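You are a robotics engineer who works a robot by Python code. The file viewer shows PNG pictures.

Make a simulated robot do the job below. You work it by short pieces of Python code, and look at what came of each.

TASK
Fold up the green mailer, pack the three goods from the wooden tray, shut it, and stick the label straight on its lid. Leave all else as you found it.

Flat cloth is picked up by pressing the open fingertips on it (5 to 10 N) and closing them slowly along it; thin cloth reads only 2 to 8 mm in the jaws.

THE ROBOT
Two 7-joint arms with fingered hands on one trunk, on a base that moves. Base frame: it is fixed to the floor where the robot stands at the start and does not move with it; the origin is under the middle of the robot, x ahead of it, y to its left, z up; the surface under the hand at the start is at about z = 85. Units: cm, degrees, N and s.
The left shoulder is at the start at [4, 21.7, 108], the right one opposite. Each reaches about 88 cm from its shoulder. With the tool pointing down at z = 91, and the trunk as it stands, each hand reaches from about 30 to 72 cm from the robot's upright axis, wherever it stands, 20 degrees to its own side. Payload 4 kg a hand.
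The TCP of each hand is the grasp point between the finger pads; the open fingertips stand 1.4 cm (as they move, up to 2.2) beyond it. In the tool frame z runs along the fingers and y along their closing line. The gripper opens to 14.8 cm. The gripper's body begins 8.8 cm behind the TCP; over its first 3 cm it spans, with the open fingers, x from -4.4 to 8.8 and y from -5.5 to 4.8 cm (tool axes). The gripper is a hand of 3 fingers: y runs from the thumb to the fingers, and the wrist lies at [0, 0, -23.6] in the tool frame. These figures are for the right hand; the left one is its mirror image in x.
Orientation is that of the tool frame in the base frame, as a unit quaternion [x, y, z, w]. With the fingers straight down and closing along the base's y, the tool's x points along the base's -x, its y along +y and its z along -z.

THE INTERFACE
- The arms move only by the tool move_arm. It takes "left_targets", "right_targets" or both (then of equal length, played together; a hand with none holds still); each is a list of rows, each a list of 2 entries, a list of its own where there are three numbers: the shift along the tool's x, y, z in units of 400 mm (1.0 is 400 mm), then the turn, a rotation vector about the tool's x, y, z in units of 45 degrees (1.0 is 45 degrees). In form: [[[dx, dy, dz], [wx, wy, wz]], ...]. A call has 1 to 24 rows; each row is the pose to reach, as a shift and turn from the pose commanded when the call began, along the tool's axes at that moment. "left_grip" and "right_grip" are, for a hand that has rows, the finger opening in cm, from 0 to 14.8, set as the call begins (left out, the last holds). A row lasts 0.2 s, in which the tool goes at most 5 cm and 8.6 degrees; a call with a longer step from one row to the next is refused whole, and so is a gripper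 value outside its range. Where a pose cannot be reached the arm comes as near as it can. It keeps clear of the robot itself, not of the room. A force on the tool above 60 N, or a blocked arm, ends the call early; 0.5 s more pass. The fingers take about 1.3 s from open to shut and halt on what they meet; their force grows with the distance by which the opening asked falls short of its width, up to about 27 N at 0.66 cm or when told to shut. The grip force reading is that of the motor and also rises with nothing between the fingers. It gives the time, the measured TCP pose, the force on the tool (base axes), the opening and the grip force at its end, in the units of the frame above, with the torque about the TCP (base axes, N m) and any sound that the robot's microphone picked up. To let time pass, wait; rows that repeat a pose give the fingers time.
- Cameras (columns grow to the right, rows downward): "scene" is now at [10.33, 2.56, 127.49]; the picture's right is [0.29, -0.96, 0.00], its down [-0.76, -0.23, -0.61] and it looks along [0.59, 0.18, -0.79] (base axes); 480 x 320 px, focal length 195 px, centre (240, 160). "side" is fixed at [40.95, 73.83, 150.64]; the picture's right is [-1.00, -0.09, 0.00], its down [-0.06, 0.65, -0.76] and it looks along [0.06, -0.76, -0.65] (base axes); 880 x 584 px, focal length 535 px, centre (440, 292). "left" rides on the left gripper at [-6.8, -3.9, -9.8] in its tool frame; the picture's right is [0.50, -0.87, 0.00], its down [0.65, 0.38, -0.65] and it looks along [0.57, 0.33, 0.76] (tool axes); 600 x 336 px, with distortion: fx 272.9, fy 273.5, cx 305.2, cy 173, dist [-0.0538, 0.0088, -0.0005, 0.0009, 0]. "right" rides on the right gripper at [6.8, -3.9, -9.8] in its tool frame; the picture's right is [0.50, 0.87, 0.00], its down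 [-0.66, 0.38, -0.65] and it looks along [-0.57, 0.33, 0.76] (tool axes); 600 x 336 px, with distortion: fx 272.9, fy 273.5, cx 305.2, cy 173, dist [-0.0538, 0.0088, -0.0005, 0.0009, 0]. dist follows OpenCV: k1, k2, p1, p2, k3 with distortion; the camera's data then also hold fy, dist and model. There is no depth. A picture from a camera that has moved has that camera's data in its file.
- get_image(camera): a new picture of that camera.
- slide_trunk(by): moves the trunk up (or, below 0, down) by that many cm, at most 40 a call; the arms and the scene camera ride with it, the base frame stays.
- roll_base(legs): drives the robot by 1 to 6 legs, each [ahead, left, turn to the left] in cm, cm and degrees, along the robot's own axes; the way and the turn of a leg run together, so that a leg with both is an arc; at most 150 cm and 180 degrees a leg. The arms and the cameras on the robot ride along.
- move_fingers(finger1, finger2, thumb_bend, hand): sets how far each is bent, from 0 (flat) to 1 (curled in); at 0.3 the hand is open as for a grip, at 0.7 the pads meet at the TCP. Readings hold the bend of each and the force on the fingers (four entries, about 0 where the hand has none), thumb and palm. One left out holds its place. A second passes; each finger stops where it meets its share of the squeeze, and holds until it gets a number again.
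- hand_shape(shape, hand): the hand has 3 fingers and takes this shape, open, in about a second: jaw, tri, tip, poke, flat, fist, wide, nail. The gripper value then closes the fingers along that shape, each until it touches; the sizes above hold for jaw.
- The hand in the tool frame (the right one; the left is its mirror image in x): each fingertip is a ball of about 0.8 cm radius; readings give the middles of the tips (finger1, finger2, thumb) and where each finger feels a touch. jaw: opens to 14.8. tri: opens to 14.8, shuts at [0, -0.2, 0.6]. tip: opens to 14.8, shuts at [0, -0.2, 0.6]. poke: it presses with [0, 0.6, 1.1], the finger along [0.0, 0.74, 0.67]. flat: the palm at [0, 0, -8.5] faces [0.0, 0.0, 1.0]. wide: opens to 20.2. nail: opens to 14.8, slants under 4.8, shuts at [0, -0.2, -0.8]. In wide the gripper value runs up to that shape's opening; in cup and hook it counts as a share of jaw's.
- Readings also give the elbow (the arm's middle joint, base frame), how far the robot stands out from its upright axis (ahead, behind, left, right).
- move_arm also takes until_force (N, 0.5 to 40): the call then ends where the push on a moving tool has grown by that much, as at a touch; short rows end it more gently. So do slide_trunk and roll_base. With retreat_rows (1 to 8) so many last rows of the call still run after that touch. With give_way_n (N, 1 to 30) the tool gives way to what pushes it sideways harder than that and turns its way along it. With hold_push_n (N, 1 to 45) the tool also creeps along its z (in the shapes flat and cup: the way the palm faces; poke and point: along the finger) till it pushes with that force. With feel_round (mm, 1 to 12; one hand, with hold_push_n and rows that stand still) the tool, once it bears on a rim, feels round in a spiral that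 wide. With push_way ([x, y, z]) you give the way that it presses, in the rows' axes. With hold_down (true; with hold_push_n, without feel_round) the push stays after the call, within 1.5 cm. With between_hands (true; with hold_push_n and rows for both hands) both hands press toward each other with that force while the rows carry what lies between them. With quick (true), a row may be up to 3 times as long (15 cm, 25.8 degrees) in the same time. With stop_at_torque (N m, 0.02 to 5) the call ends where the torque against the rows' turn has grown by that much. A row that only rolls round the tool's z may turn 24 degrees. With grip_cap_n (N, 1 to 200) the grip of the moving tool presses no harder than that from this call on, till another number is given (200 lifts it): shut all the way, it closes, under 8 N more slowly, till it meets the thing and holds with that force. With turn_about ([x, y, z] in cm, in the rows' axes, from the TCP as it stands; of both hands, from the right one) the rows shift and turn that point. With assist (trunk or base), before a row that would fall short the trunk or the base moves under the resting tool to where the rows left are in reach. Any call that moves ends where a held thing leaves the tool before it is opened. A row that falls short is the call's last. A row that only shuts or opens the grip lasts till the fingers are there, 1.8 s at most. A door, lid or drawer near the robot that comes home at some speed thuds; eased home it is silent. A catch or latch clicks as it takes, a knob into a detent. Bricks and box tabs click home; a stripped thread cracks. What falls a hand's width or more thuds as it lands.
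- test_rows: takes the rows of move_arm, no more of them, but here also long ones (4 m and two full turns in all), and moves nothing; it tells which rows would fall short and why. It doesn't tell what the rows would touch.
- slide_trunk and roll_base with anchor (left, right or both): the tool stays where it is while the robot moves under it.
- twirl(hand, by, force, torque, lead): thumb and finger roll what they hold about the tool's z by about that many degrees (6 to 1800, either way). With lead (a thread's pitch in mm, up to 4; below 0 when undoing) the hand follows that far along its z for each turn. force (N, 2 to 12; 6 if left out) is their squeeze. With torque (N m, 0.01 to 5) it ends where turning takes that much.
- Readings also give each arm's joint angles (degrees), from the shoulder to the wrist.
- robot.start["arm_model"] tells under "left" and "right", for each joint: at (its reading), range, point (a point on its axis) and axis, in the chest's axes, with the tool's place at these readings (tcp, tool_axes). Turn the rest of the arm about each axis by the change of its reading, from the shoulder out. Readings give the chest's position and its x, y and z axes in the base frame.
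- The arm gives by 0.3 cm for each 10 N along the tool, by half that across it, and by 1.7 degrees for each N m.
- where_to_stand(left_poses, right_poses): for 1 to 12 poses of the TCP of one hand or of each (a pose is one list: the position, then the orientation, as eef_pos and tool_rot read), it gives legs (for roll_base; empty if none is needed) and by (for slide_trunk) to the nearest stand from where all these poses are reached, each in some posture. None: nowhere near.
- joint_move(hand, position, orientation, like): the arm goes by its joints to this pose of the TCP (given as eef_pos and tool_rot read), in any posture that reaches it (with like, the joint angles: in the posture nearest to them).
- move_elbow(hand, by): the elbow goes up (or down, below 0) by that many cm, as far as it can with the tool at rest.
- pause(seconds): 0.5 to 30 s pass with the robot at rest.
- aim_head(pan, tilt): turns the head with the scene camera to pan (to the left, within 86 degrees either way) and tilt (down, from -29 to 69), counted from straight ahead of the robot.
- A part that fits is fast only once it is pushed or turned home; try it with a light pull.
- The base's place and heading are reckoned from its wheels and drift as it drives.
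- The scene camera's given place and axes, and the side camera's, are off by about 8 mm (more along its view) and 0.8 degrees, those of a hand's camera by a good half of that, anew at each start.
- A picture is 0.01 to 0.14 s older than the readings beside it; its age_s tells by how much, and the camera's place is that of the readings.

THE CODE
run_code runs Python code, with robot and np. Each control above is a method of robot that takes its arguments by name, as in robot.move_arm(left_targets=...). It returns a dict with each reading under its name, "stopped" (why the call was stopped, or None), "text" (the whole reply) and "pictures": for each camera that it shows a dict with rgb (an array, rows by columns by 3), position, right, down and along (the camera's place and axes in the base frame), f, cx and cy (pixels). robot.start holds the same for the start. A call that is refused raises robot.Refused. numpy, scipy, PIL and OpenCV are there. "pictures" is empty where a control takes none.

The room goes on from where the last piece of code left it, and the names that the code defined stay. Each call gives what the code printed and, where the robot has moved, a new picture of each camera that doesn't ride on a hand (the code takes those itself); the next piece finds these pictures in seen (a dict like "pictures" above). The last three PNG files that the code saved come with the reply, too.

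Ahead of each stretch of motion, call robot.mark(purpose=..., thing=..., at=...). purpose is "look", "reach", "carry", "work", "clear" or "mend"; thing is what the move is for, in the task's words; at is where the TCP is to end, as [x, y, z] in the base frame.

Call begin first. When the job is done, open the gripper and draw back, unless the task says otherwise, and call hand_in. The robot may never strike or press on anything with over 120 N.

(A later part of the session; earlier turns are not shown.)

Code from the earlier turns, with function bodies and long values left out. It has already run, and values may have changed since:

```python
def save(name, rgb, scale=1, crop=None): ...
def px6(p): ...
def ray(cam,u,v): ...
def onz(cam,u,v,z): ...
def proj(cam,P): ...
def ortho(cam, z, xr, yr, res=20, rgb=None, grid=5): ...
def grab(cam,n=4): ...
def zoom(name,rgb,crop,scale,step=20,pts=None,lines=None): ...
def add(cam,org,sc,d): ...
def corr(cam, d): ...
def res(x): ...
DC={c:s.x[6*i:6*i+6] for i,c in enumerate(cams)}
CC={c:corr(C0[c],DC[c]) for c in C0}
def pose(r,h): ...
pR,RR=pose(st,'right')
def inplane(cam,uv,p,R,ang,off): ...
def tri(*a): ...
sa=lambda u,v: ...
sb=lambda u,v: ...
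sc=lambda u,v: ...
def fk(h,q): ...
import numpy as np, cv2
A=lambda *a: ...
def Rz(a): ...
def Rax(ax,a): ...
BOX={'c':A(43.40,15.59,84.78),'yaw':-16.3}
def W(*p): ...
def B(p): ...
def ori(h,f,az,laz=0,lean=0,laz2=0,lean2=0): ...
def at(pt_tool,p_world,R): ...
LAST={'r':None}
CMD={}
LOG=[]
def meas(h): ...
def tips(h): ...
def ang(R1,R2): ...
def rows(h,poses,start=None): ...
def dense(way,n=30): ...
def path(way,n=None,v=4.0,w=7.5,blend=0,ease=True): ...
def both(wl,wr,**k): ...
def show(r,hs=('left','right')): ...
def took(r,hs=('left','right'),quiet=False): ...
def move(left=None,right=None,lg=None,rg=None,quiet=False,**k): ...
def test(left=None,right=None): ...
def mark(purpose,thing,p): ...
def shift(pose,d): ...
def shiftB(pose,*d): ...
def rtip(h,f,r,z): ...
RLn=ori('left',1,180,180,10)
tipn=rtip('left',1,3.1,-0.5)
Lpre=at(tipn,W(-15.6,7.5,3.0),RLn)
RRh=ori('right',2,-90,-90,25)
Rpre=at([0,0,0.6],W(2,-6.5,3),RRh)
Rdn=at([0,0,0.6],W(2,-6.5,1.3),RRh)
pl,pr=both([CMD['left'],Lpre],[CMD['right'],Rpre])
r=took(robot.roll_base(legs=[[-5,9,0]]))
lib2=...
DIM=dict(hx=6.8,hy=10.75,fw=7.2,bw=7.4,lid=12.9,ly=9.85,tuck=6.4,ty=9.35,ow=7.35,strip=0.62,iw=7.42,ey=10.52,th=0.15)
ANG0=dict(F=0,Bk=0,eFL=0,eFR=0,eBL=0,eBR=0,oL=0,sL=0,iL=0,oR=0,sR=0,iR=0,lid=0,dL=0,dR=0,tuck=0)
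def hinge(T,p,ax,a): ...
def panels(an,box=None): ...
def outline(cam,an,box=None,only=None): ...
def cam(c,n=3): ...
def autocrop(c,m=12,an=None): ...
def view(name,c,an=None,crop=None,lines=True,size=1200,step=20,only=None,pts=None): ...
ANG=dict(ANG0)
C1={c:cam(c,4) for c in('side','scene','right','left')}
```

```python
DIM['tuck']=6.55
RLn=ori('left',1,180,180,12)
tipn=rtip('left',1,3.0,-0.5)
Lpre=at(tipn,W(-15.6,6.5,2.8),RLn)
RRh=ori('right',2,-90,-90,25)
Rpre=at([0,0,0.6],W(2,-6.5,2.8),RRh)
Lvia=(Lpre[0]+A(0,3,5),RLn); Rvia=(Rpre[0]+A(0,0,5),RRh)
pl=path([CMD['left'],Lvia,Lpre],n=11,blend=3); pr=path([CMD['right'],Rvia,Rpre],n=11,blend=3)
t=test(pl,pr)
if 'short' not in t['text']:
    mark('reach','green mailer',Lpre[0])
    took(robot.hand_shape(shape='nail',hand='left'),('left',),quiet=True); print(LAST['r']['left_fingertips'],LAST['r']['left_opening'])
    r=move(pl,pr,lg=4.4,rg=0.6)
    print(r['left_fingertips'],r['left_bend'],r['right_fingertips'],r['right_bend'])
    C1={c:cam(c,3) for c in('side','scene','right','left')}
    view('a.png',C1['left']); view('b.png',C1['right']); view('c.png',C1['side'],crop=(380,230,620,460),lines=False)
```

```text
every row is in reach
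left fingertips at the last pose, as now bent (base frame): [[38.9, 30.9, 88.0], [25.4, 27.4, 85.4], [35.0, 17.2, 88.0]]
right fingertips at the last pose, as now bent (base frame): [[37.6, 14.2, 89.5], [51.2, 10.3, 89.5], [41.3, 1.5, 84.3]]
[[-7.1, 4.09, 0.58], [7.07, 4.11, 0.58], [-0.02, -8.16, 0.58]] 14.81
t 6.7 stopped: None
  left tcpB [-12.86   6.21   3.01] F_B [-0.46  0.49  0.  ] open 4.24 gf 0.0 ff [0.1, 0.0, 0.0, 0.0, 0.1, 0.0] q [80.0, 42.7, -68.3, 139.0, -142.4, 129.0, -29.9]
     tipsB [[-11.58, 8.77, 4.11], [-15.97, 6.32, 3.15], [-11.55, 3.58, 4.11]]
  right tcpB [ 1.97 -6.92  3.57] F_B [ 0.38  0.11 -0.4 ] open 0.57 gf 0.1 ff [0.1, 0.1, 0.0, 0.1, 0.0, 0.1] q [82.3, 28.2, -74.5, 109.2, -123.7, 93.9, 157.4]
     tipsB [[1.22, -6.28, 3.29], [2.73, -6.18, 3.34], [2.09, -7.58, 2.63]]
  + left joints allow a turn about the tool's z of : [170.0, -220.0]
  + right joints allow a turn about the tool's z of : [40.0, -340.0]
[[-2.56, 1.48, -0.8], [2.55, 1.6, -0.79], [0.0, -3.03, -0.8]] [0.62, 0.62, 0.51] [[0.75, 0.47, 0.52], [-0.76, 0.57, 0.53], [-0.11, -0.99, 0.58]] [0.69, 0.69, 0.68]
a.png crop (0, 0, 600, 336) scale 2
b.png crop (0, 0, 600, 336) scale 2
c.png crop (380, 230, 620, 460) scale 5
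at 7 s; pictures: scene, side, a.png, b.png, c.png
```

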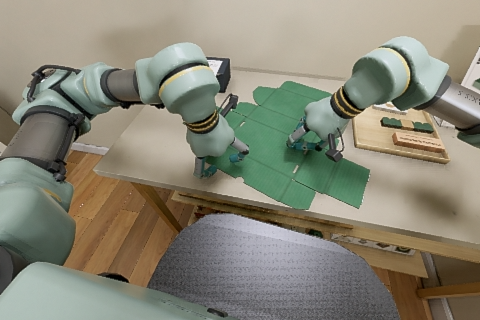

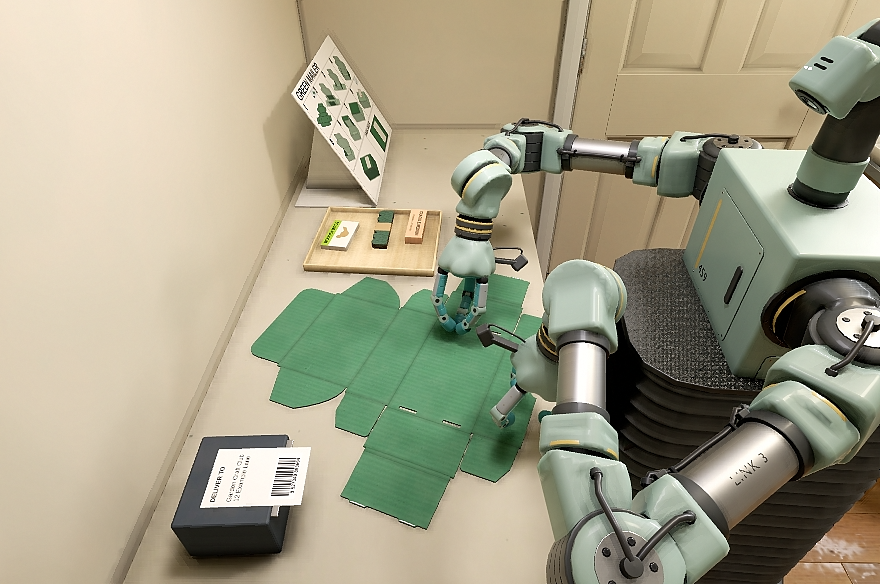

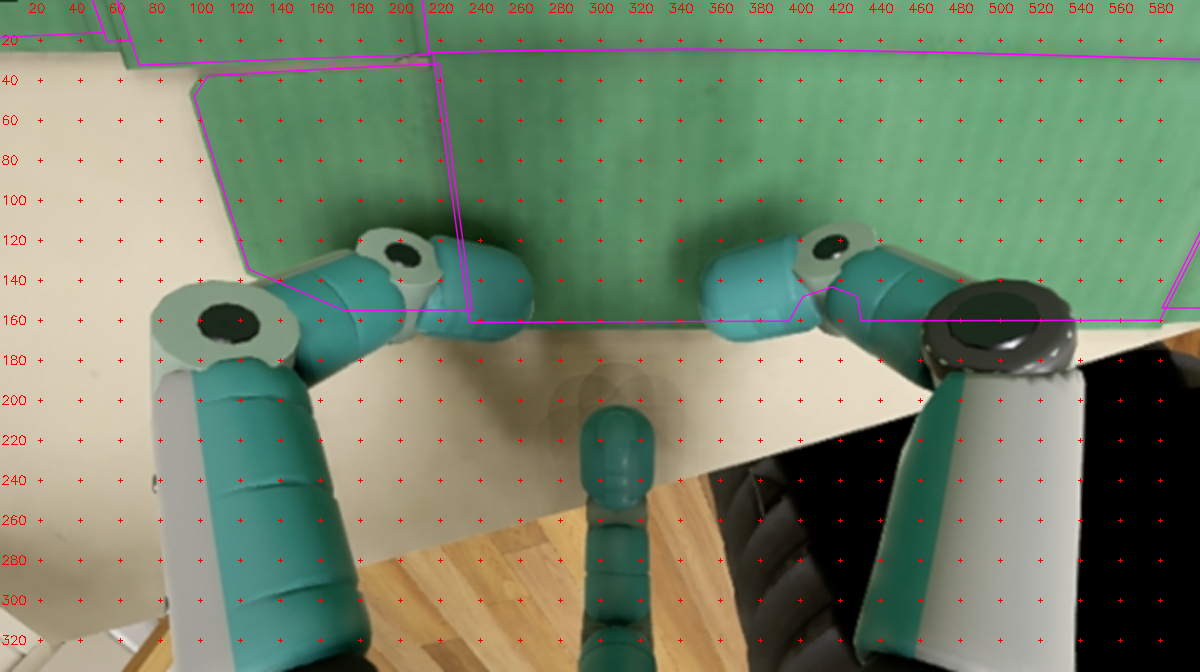

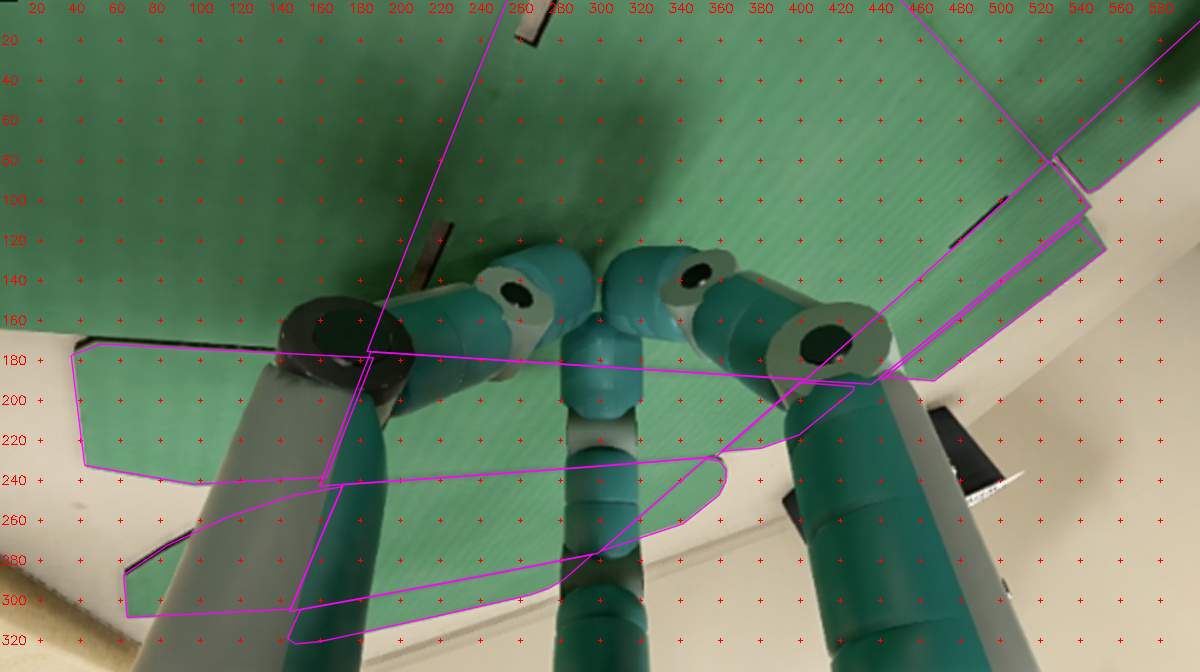

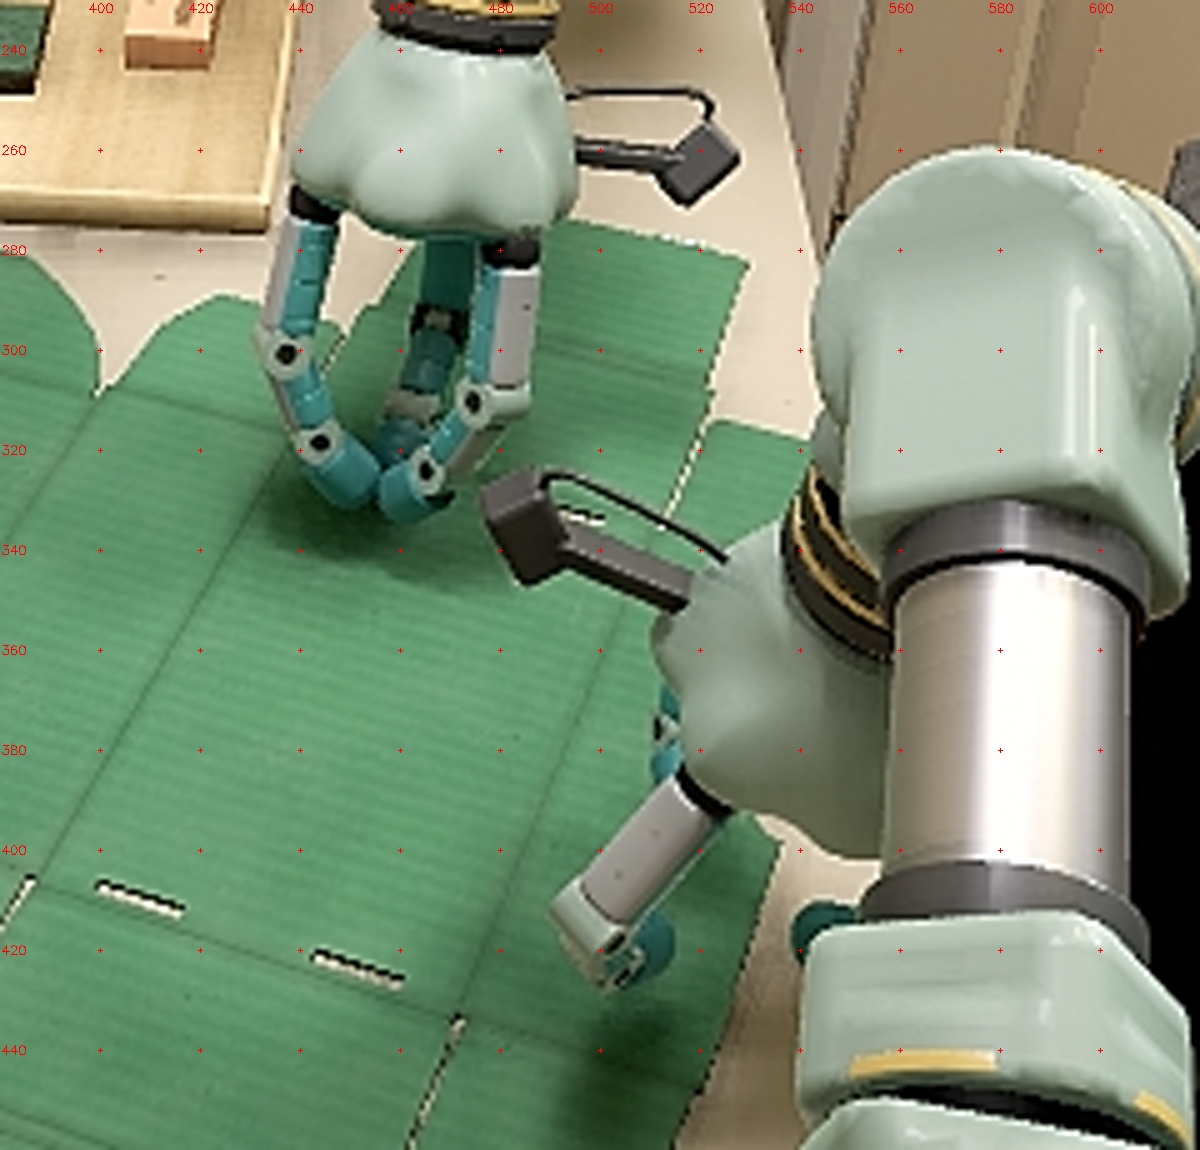

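```python
def down_way(h): return list(map(float,CMD[h][1].T@A(0,0,-1)))
g=shift(CMD['right'],(0,0,-1.55))
mark('work','green mailer',g[0])
r=move(right=path([CMD['right'],g],n=2)+[g]*3,hold_push_n=9,push_way=down_way('right'),hold_down=True)
g=shiftB(CMD['left'],0.3,0,-2.7)
mark('reach','green mailer',g[0])
r=move(left=path([CMD['left'],g],n=7,ease=False),until_force=2.5)
print(r['text'])
C1={c:cam(c,2) for c in('left',)}
view('a.png',C1['left'],crop=(200,110,400,260),lines=False)
```

```text
t 8.4 stopped: None
  right tcpB [ 1.91 -7.05  2.02] F_B [ 0.41 -1.76 13.6 ] open 0.59 gf 0.2 ff [0.0, 0.0, 0.1, 0.1, 13.2, 0.0] q [80.4, 28.5, -74.9, 109.2, -124.9, 92.5, 157.3]
     tipsB [[1.05, -6.32, 1.73], [2.78, -6.26, 1.71], [1.98, -7.45, 1.47]]
  + left_mean force : [-0.07, -0.03, 0.23]
  + right_mean force : [-0.78, -2.87, 11.86]
  + right_still pressing with : 9
  + right_touch : [None, None, [0.23, -0.8, 1.26]]
  + right joints allow a turn about the tool's z of : [40.0, -340.0]
t 10.5 stopped: stopped in row 7 (left hand): the force on the tool changed by as much as was asked; the commanded pose now lies on the row's line, as far along as the tool got
  left tcpB [-12.48   6.33   0.89] F_B [-0.02  0.41  0.1 ] open 4.22 gf 0.1 ff [0.0, 0.3, 0.0, 0.0, 0.1, 0.0] q [77.4, 42.9, -70.6, 138.5, -145.1, 126.5, -29.4]
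     tipsB [[-11.2, 8.89, 1.99], [-15.59, 6.45, 1.03], [-11.17, 3.7, 1.99]]
  + right_still pressing with : 9
  + right_touch : [None, None, [0.36, -1.29, 1.47]]
  + left joints allow a turn about the tool's z of : [180.0, -220.0]
  + stopped in row 7 (left hand) : the force on the tool changed by as much as was asked; the commanded pose now lies on the row's line, as far along as the tool got
t: 10.5
left_eef_pos: [33.2, 25.17, 85.67]
left_tool_rot: [-0.118, 0.987, -0.041, 0.098]
left_ft_force: [0.1, 0.4, 0.1]
left_moment: [0.01, 0.03, 0.03]
left_opening: 4.22
left_gripper_force: 0.1
left_shape: nail
left_bend: [0.62, 0.62, 0.51]
left_finger forces: [0.0, 0.3, 0.0, 0.0, 0.1, 0.0]
left_fingertips: [[-2.56, 1.48, -0.8], [2.55, 1.6, -0.79], [0.0, -3.03, -0.8]]
left_joint angles: [77.4, 42.9, -70.6, 138.5, -145.1, 126.5, -29.4]
left_elbow: [27.23, 53.87, 101.74]
right_eef_pos: [43.4, 8.39, 87.23]
right_tool_rot: [0.136, 0.966, 0.216, 0.033]
right_ft_force: [-0.1, 2.6, 11.1]
right_still pressing with: 9
right_moment: [0.0, 0.03, -0.02]
right_opening: 0.55
right_gripper_force: 0.0
right_shape: jaw
right_bend: [0.68, 0.69, 0.69]
right_finger forces: [0.0, 0.0, 0.0, 0.0, 10.6, 0.0]
right_fingertips: [[0.86, 0.54, 0.57], [-0.87, 0.57, 0.62], [-0.05, -1.16, 0.58]]
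right_touch: [-, -, [0.36, -1.29, 1.47]]
right_joint angles: [80.8, 28.4, -74.7, 109.1, -124.6, 92.8, 157.4]
right_elbow: [31.8, -27.26, 102.87]
left joints allow a turn about the tool's z of: [180.0, -220.0]
trunk travel left (down, up): [-24.3, 26.3]
robot x, y, heading: [-5.15, 9.14, -0.2]
stands out: [53.5, 27.6, 51.7, 43.2]
chest position: [-4.66, 9.3, 107.32]
chest axes: [[1.0, -0.0018, -0.0035], [0.0018, 1.0, -0.0009], [0.0035, 0.0009, 1.0]]
head pan, tilt: [16.7, 52.0]
stopped in row 7 (left hand): the force on the tool changed by as much as was asked; the commanded pose now lies on the row's line, as far along as the tool got
a.png crop (200, 110, 400, 260) scale 6
at 10 s; pictures: scene, side, a.png
```

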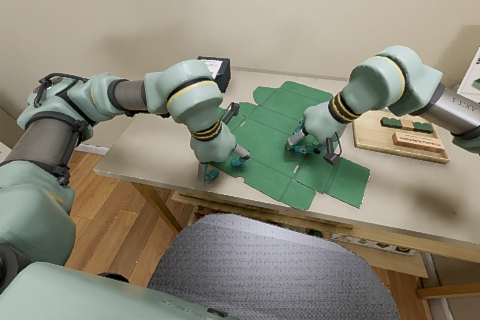

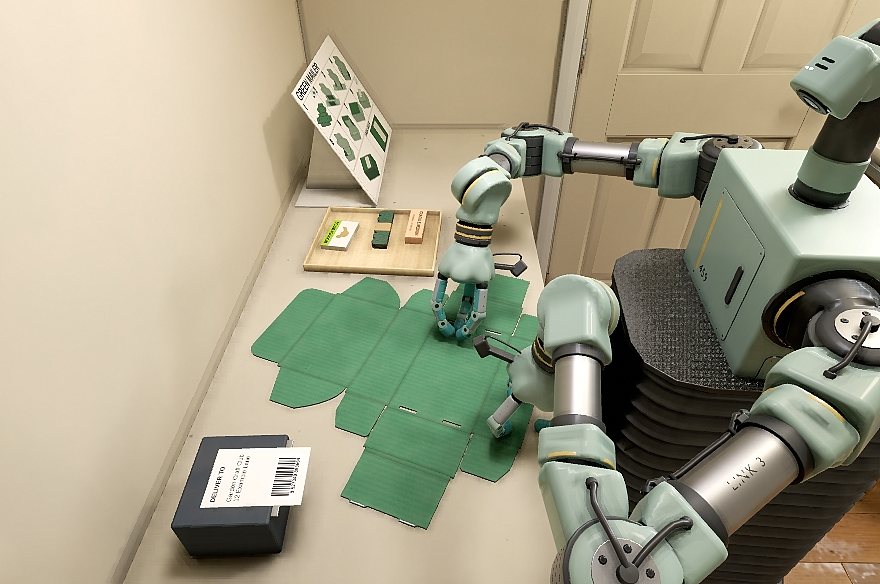

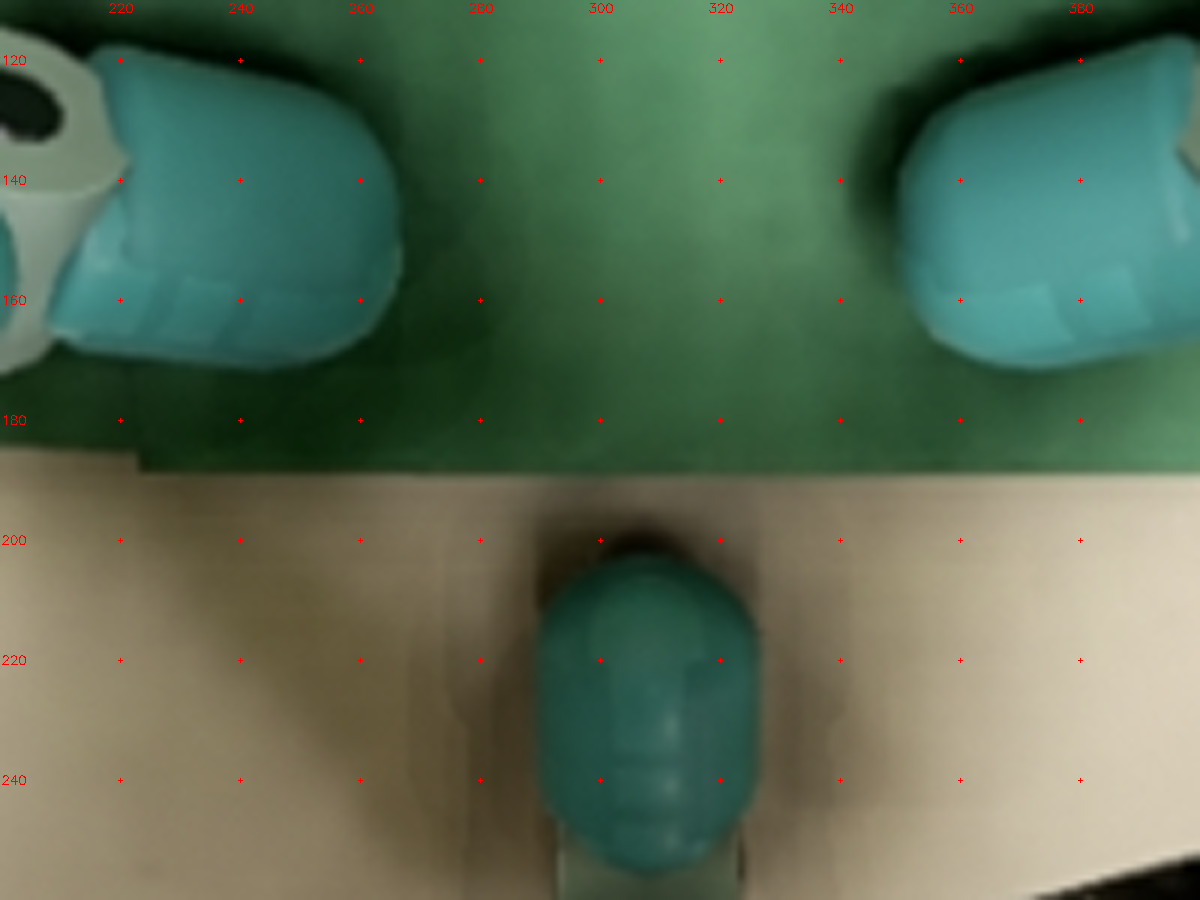

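```python
g=shiftB(CMD['left'],1.75,0,0)
mark('work','green mailer',g[0])
r=move(left=[CMD['left']]+path([CMD['left'],g],n=7,ease=False),hold_push_n=2.5,push_way=down_way('left'),until_force=8)
print(r['left_fingertips'],r['left_moment'],r['right_ft_force'])
C1={c:cam(c,2) for c in('left','side','scene')}
view('a.png',C1['left'],crop=(200,110,400,260),lines=False); view('b.png',C1['left'])
view('c.png',C1['side'],crop=(440,370,570,500))
```

```text
t 12.7 stopped: None
  left tcpB [-10.93   6.25   0.85] F_B [-4.8   0.37  6.5 ] open 4.32 gf 0.0 ff [0.0, 8.6, 0.1, 0.0, 0.1, 0.1] q [78.0, 41.9, -71.3, 134.9, -144.7, 125.6, -31.3]
     tipsB [[-9.65, 8.81, 1.93], [-14.33, 6.31, 0.98], [-9.62, 3.63, 1.94]]
  + left_touch : [None, [2.67, 1.47, -0.13], None]
  + right_still pressing with : 9
  + right_touch : [None, None, [0.44, -1.17, 1.54]]
  + left joints allow a turn about the tool's z of : [170.0, -220.0]
[[-2.56, 1.48, -0.8], [2.83, 1.69, -0.82], [0.0, -3.03, -0.8]] [0.07, 0.2, 0.02] [0.6, -1.1, 9.1]
a.png crop (200, 110, 400, 260) scale 6
b.png crop (0, 0, 600, 336) scale 2
c.png crop (440, 370, 570, 500) scale 9
at 13 s; pictures: scene, side, a.png, b.png, c.png
```

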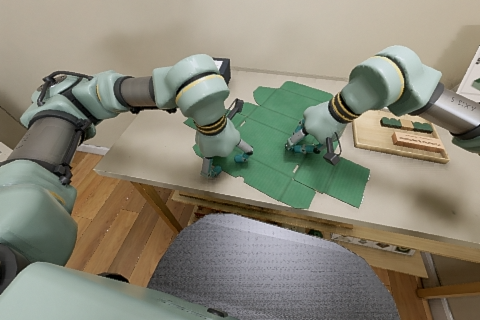

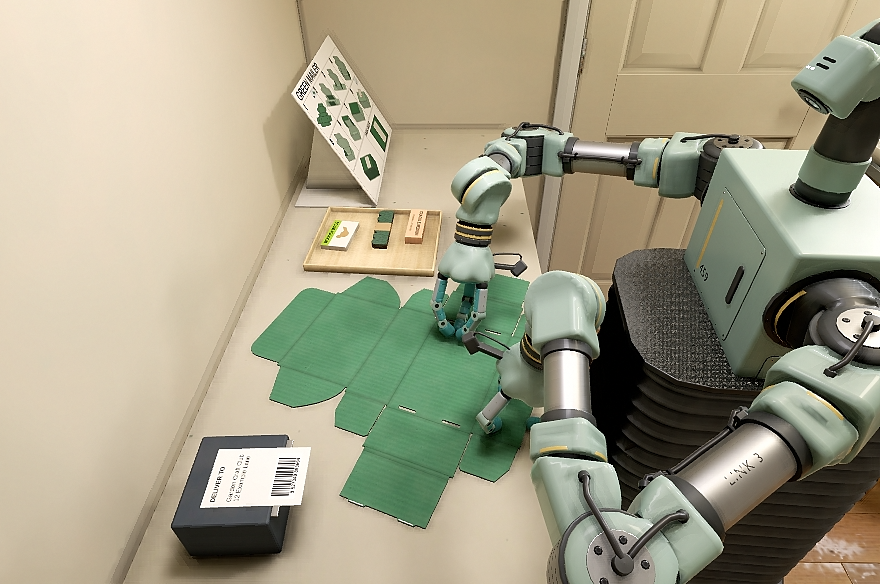

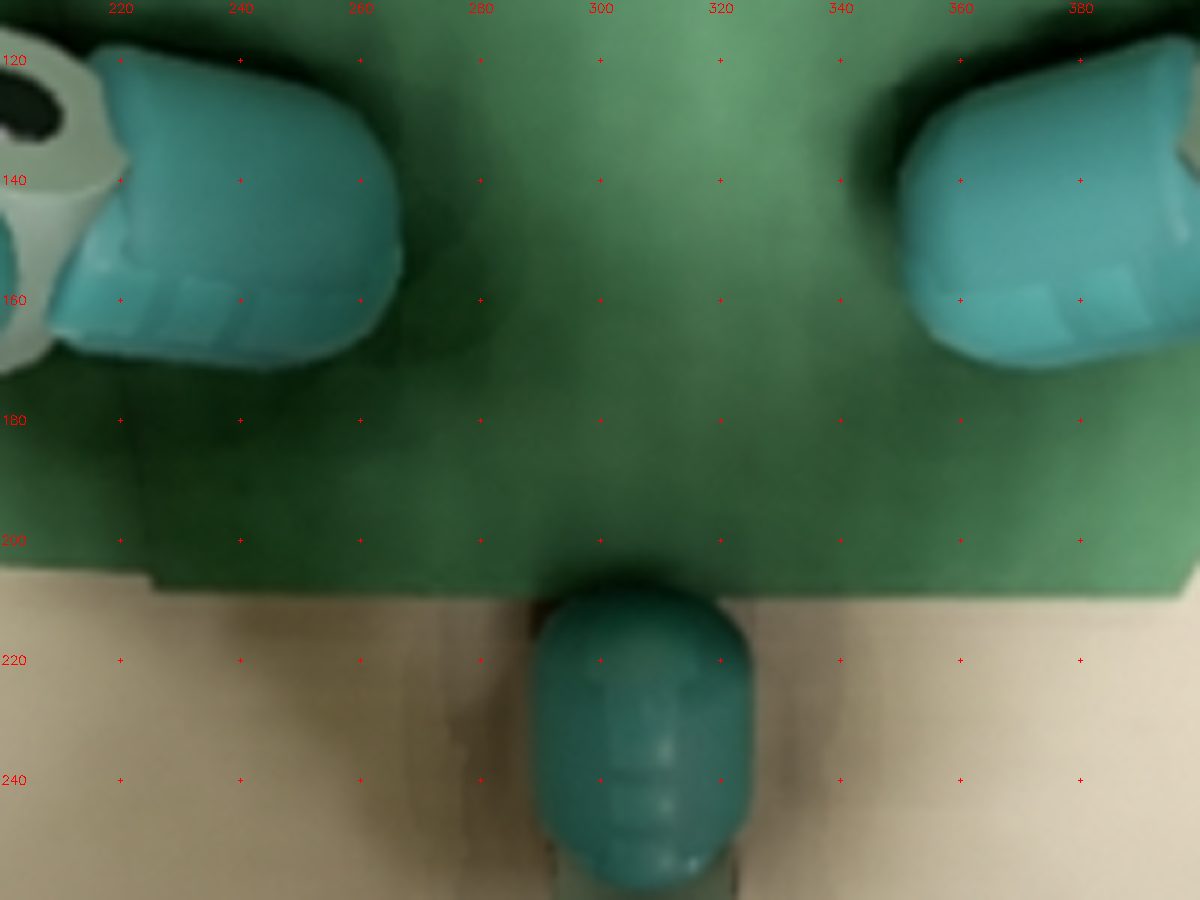

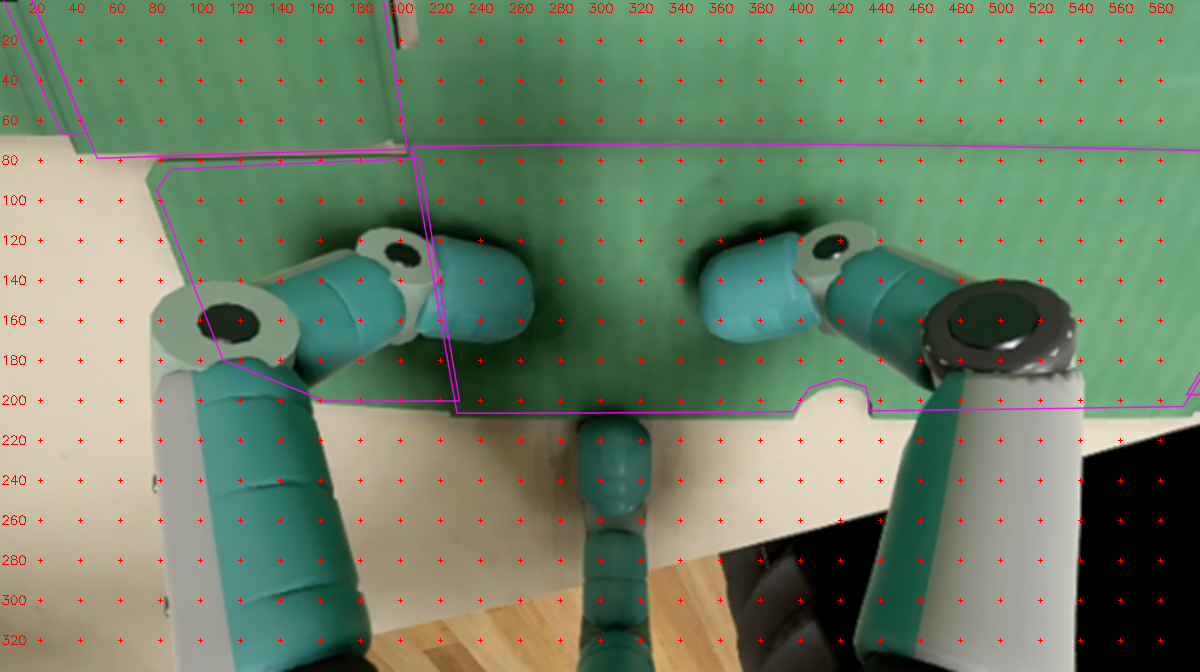

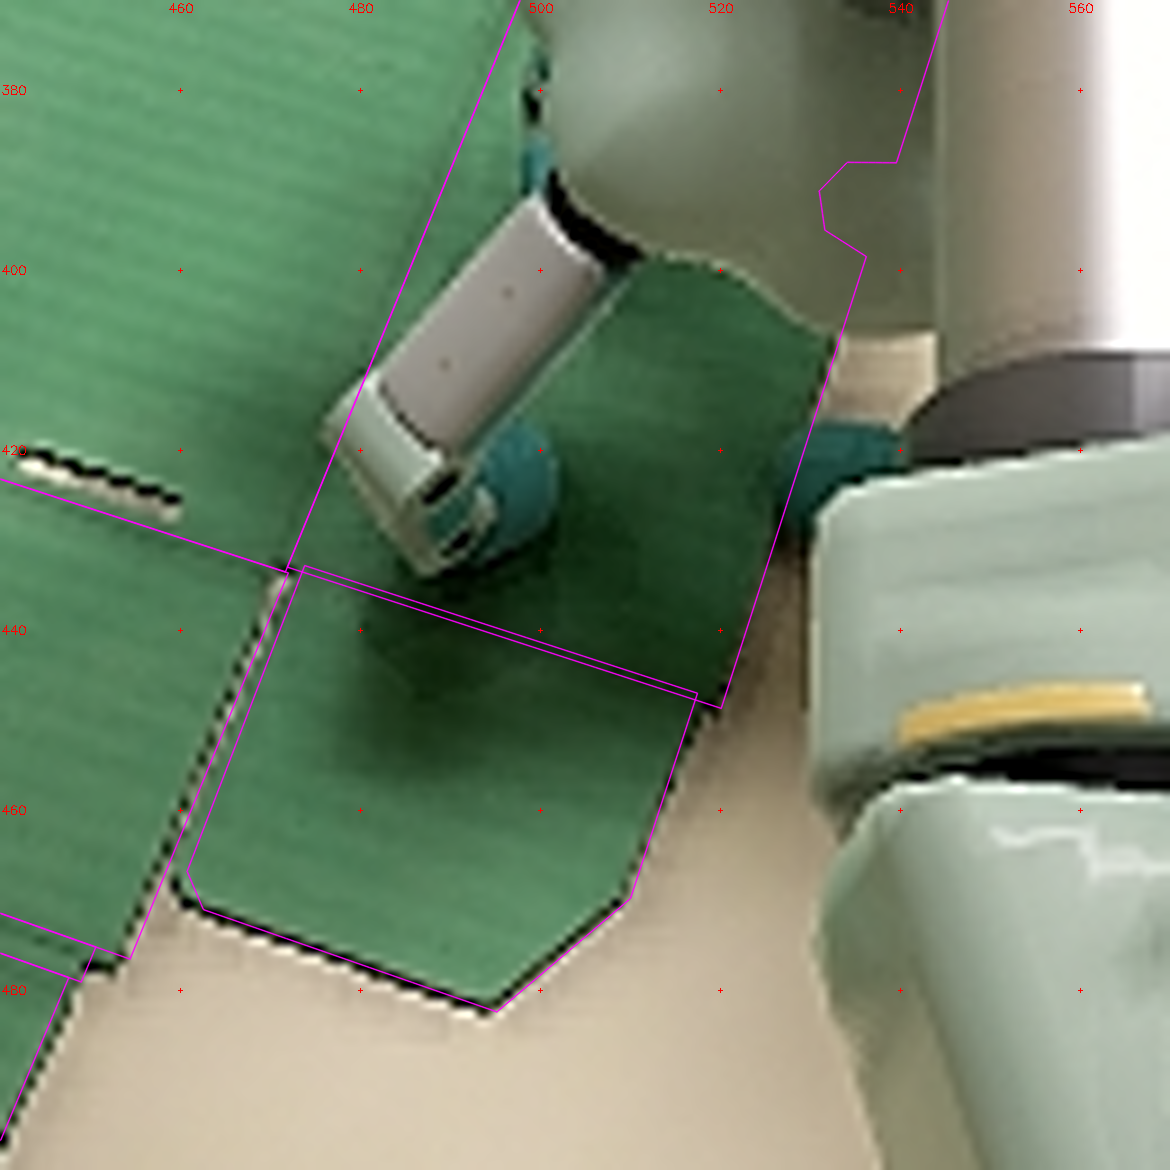

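```python
g=shiftB(CMD['left'],0.15,0,1.4)
mark('work','green mailer',g[0])
r=move(left=path([CMD['left'],g],n=5,ease=False))
print(r['left_fingertips'],r['left_moment'],r['right_ft_force'])
C1={c:cam(c,2) for c in('left','side','scene')}
view('a.png',C1['left'],crop=(200,110,400,260),lines=False); view('b.png',C1['left'])
view('c.png',C1['side'],crop=(440,370,570,500))
```

```text
t 14.3 stopped: None
  left tcpB [-10.62   6.36   2.08] F_B [ 0.02  0.63 -1.4 ] open 4.19 gf 0.0 ff [0.0, 0.0, 0.0, 0.0, 0.1, 0.0] q [79.7, 41.6, -70.5, 134.6, -143.5, 126.3, -31.5]
     tipsB [[-9.35, 8.92, 3.18], [-13.66, 6.32, 2.2], [-9.31, 3.74, 3.18]]
  + right_still pressing with : 9
  + right_touch : [None, None, [0.42, -1.08, 1.52]]
  + left joints allow a turn about the tool's z of : [160.0, -220.0]
[[-2.56, 1.48, -0.8], [2.57, 1.43, -0.76], [0.0, -3.03, -0.8]] [0.0, -0.02, 0.02] [1.5, -1.9, 8.0]
a.png crop (200, 110, 400, 260) scale 6
b.png crop (0, 0, 600, 336) scale 2
c.png crop (440, 370, 570, 500) scale 9
at 14 s; pictures: scene, side, a.png, b.png, c.png
```

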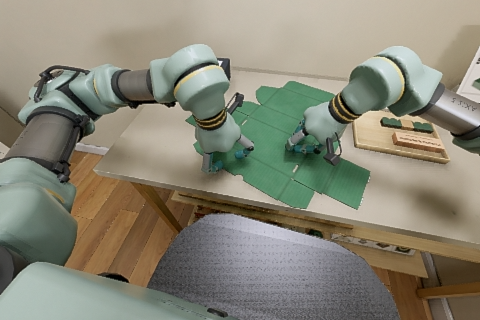

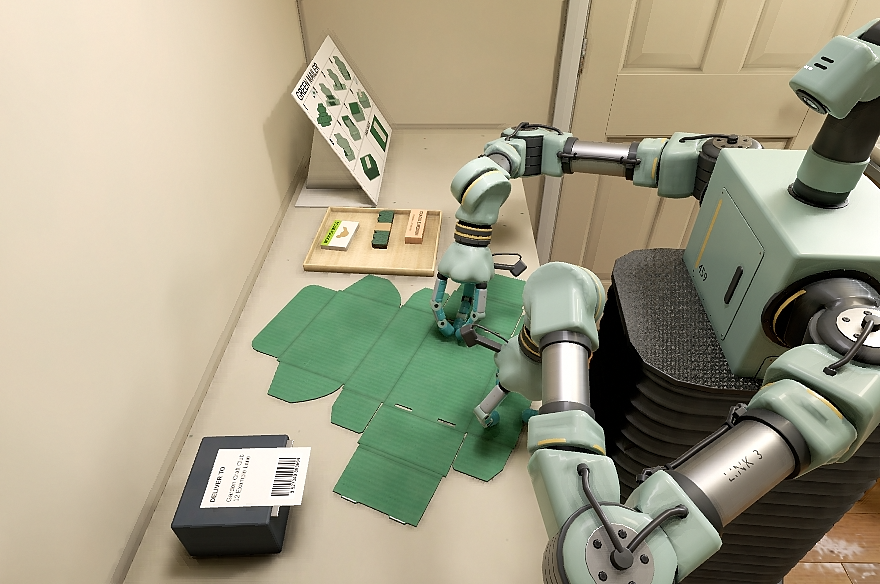

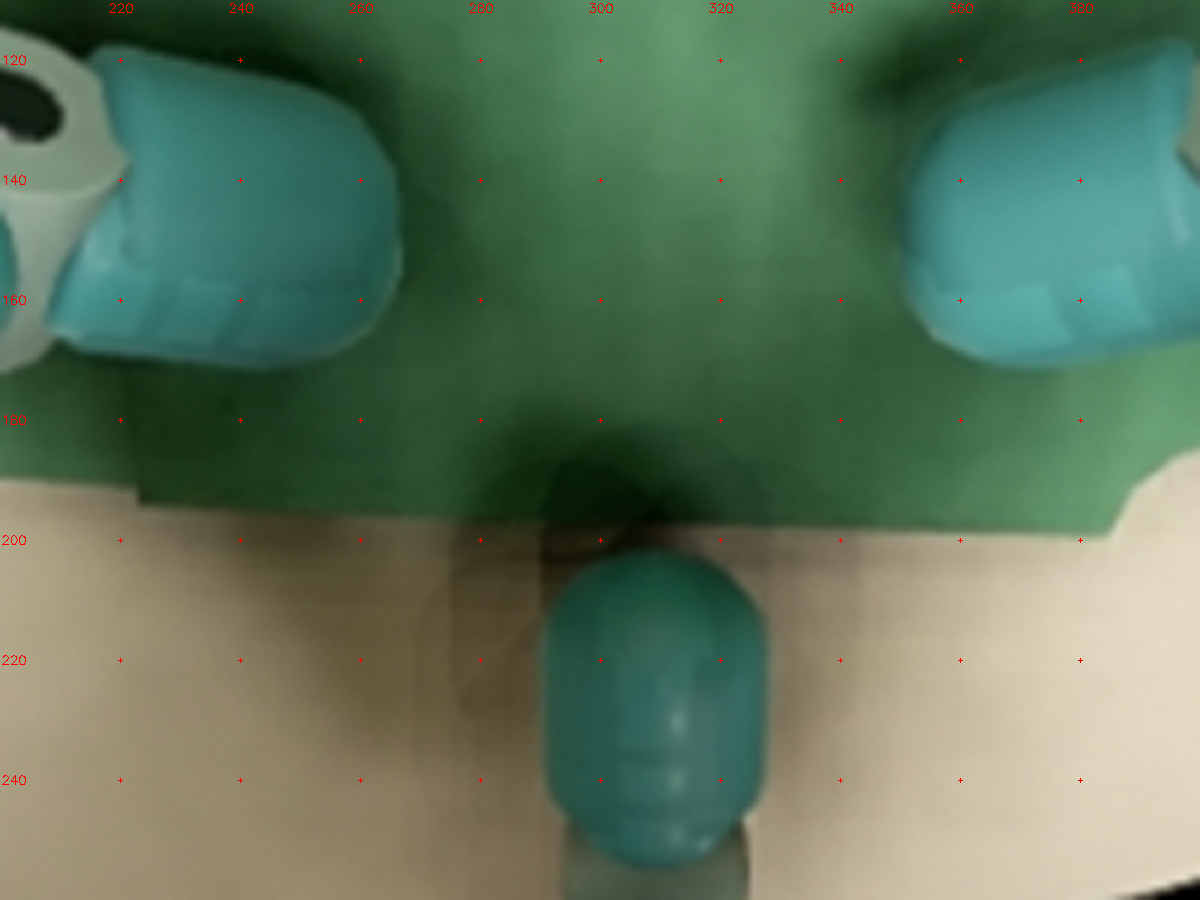

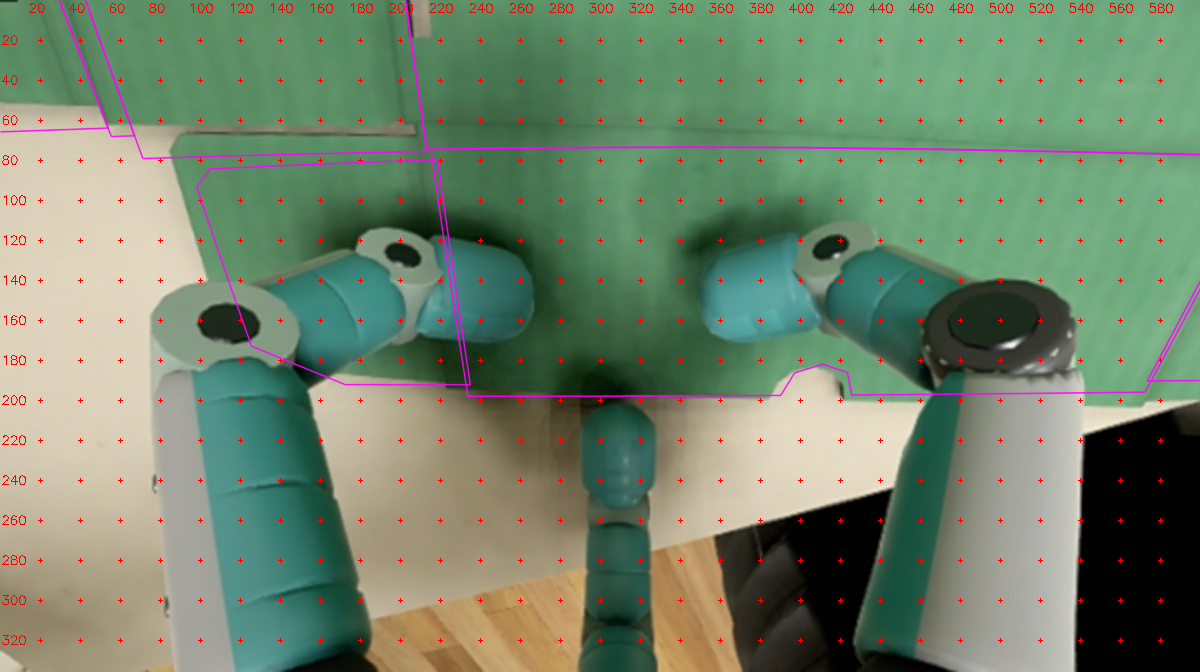

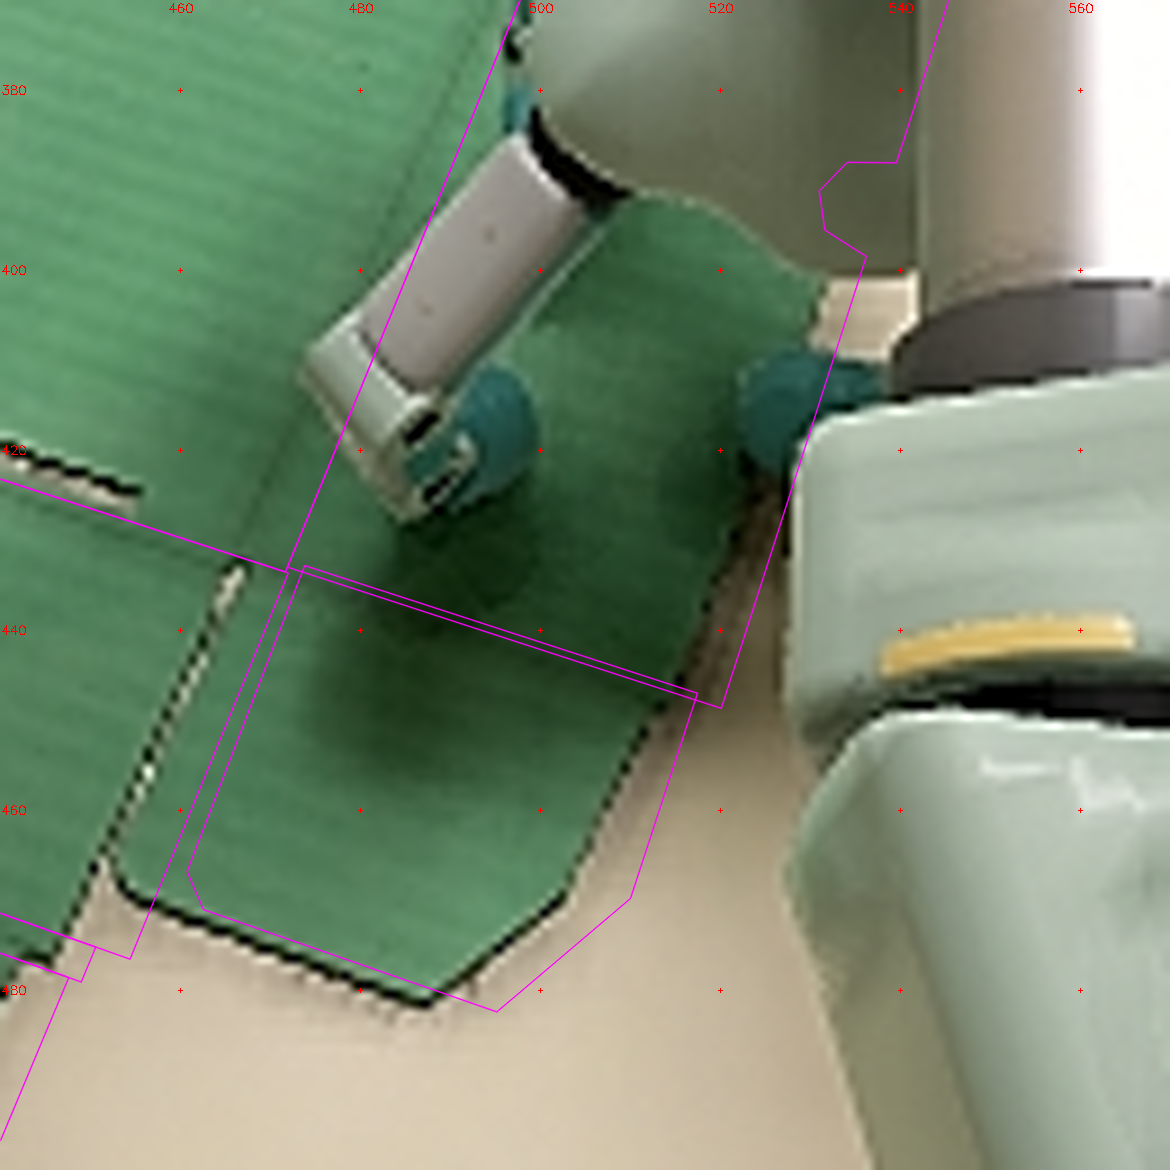

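```python
C1={c:cam(c,3) for c in('left','right','side','scene')}
p,R=meas('left')
print('left nail: pip',inplane(C1['left'],(229/2,323/2),p,R,150,0.95),'dip',inplane(C1['left'],(403/2,254/2),p,R,150,0.85))
print('left nail thumb: pip',inplane(C1['left'],(992/2,321/2),p,R,270,1.0),'dip',inplane(C1['left'],(830/2,247/2),p,R,270,0.85))
p,R=meas('right')
print('right shut: pip',inplane(C1['right'],(826/2,344/2),p,R,30,0.95),'dip',inplane(C1['right'],(696/2,275/2),p,R,30,0.85))
print('right open: pip',inplane(CC['right'],(1056/2,314/2),pR,RR,30,0.95),'dip',inplane(CC['right'],(1009/2,161/2),pR,RR,30,0.85))
for l in LOG[2:]:
    print(l['t'],l.get('right_touch'),l['right_fingertips'][2],l['right_eef_pos'],l['right_ft_force'],l['right_moment'])
view('a.png',C1['right'],lines=False); view('b.png',C1['side'],crop=(415,270,505,350),lines=False,step=10); view('c.png',C1['scene'],crop=(185,125,265,195),lines=False,step=10)
```

```text
left nail: pip [ 6.23 -4.89] dip [ 4.74 -1.83]
left nail thumb: pip [ 6.34 -5.02] dip [ 5.13 -1.96]
right shut: pip [ 4.22 -3.76] dip [ 2.53 -0.55]
right open: pip [ 6.9  -4.52] dip [ 8.15 -1.05]
6.7 None [-0.11, -0.99, 0.58] [43.35, 8.39, 88.35] [0.4, 0.0, -0.4] [-0.02, -0.01, -0.02]
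8.4 [None, None, [0.23, -0.8, 1.26]] [-0.06, -0.6, 0.33] [43.26, 8.29, 86.8] [-0.1, -1.8, 13.6] [-0.01, 0.05, 0.01]
10.5 [None, None, [0.36, -1.29, 1.47]] [-0.05, -1.16, 0.58] [43.4, 8.39, 87.23] [-0.1, 2.6, 11.1] [0.0, 0.03, -0.02]
12.7 [None, None, [0.44, -1.17, 1.54]] [-0.05, -1.11, 0.59] [43.24, 8.31, 87.1] [0.6, -1.1, 9.1] [-0.03, 0.06, 0.02]
14.3 [None, None, [0.42, -1.08, 1.52]] [-0.06, -0.96, 0.5] [43.36, 8.28, 87.01] [1.5, -1.9, 8.0] [-0.08, 0.01, 0.04]
a.png crop (0, 0, 600, 336) scale 2
b.png crop (415, 270, 505, 350) scale 13
c.png crop (185, 125, 265, 195) scale 15
at 14 s; pictures: a.png, b.png, c.png
```

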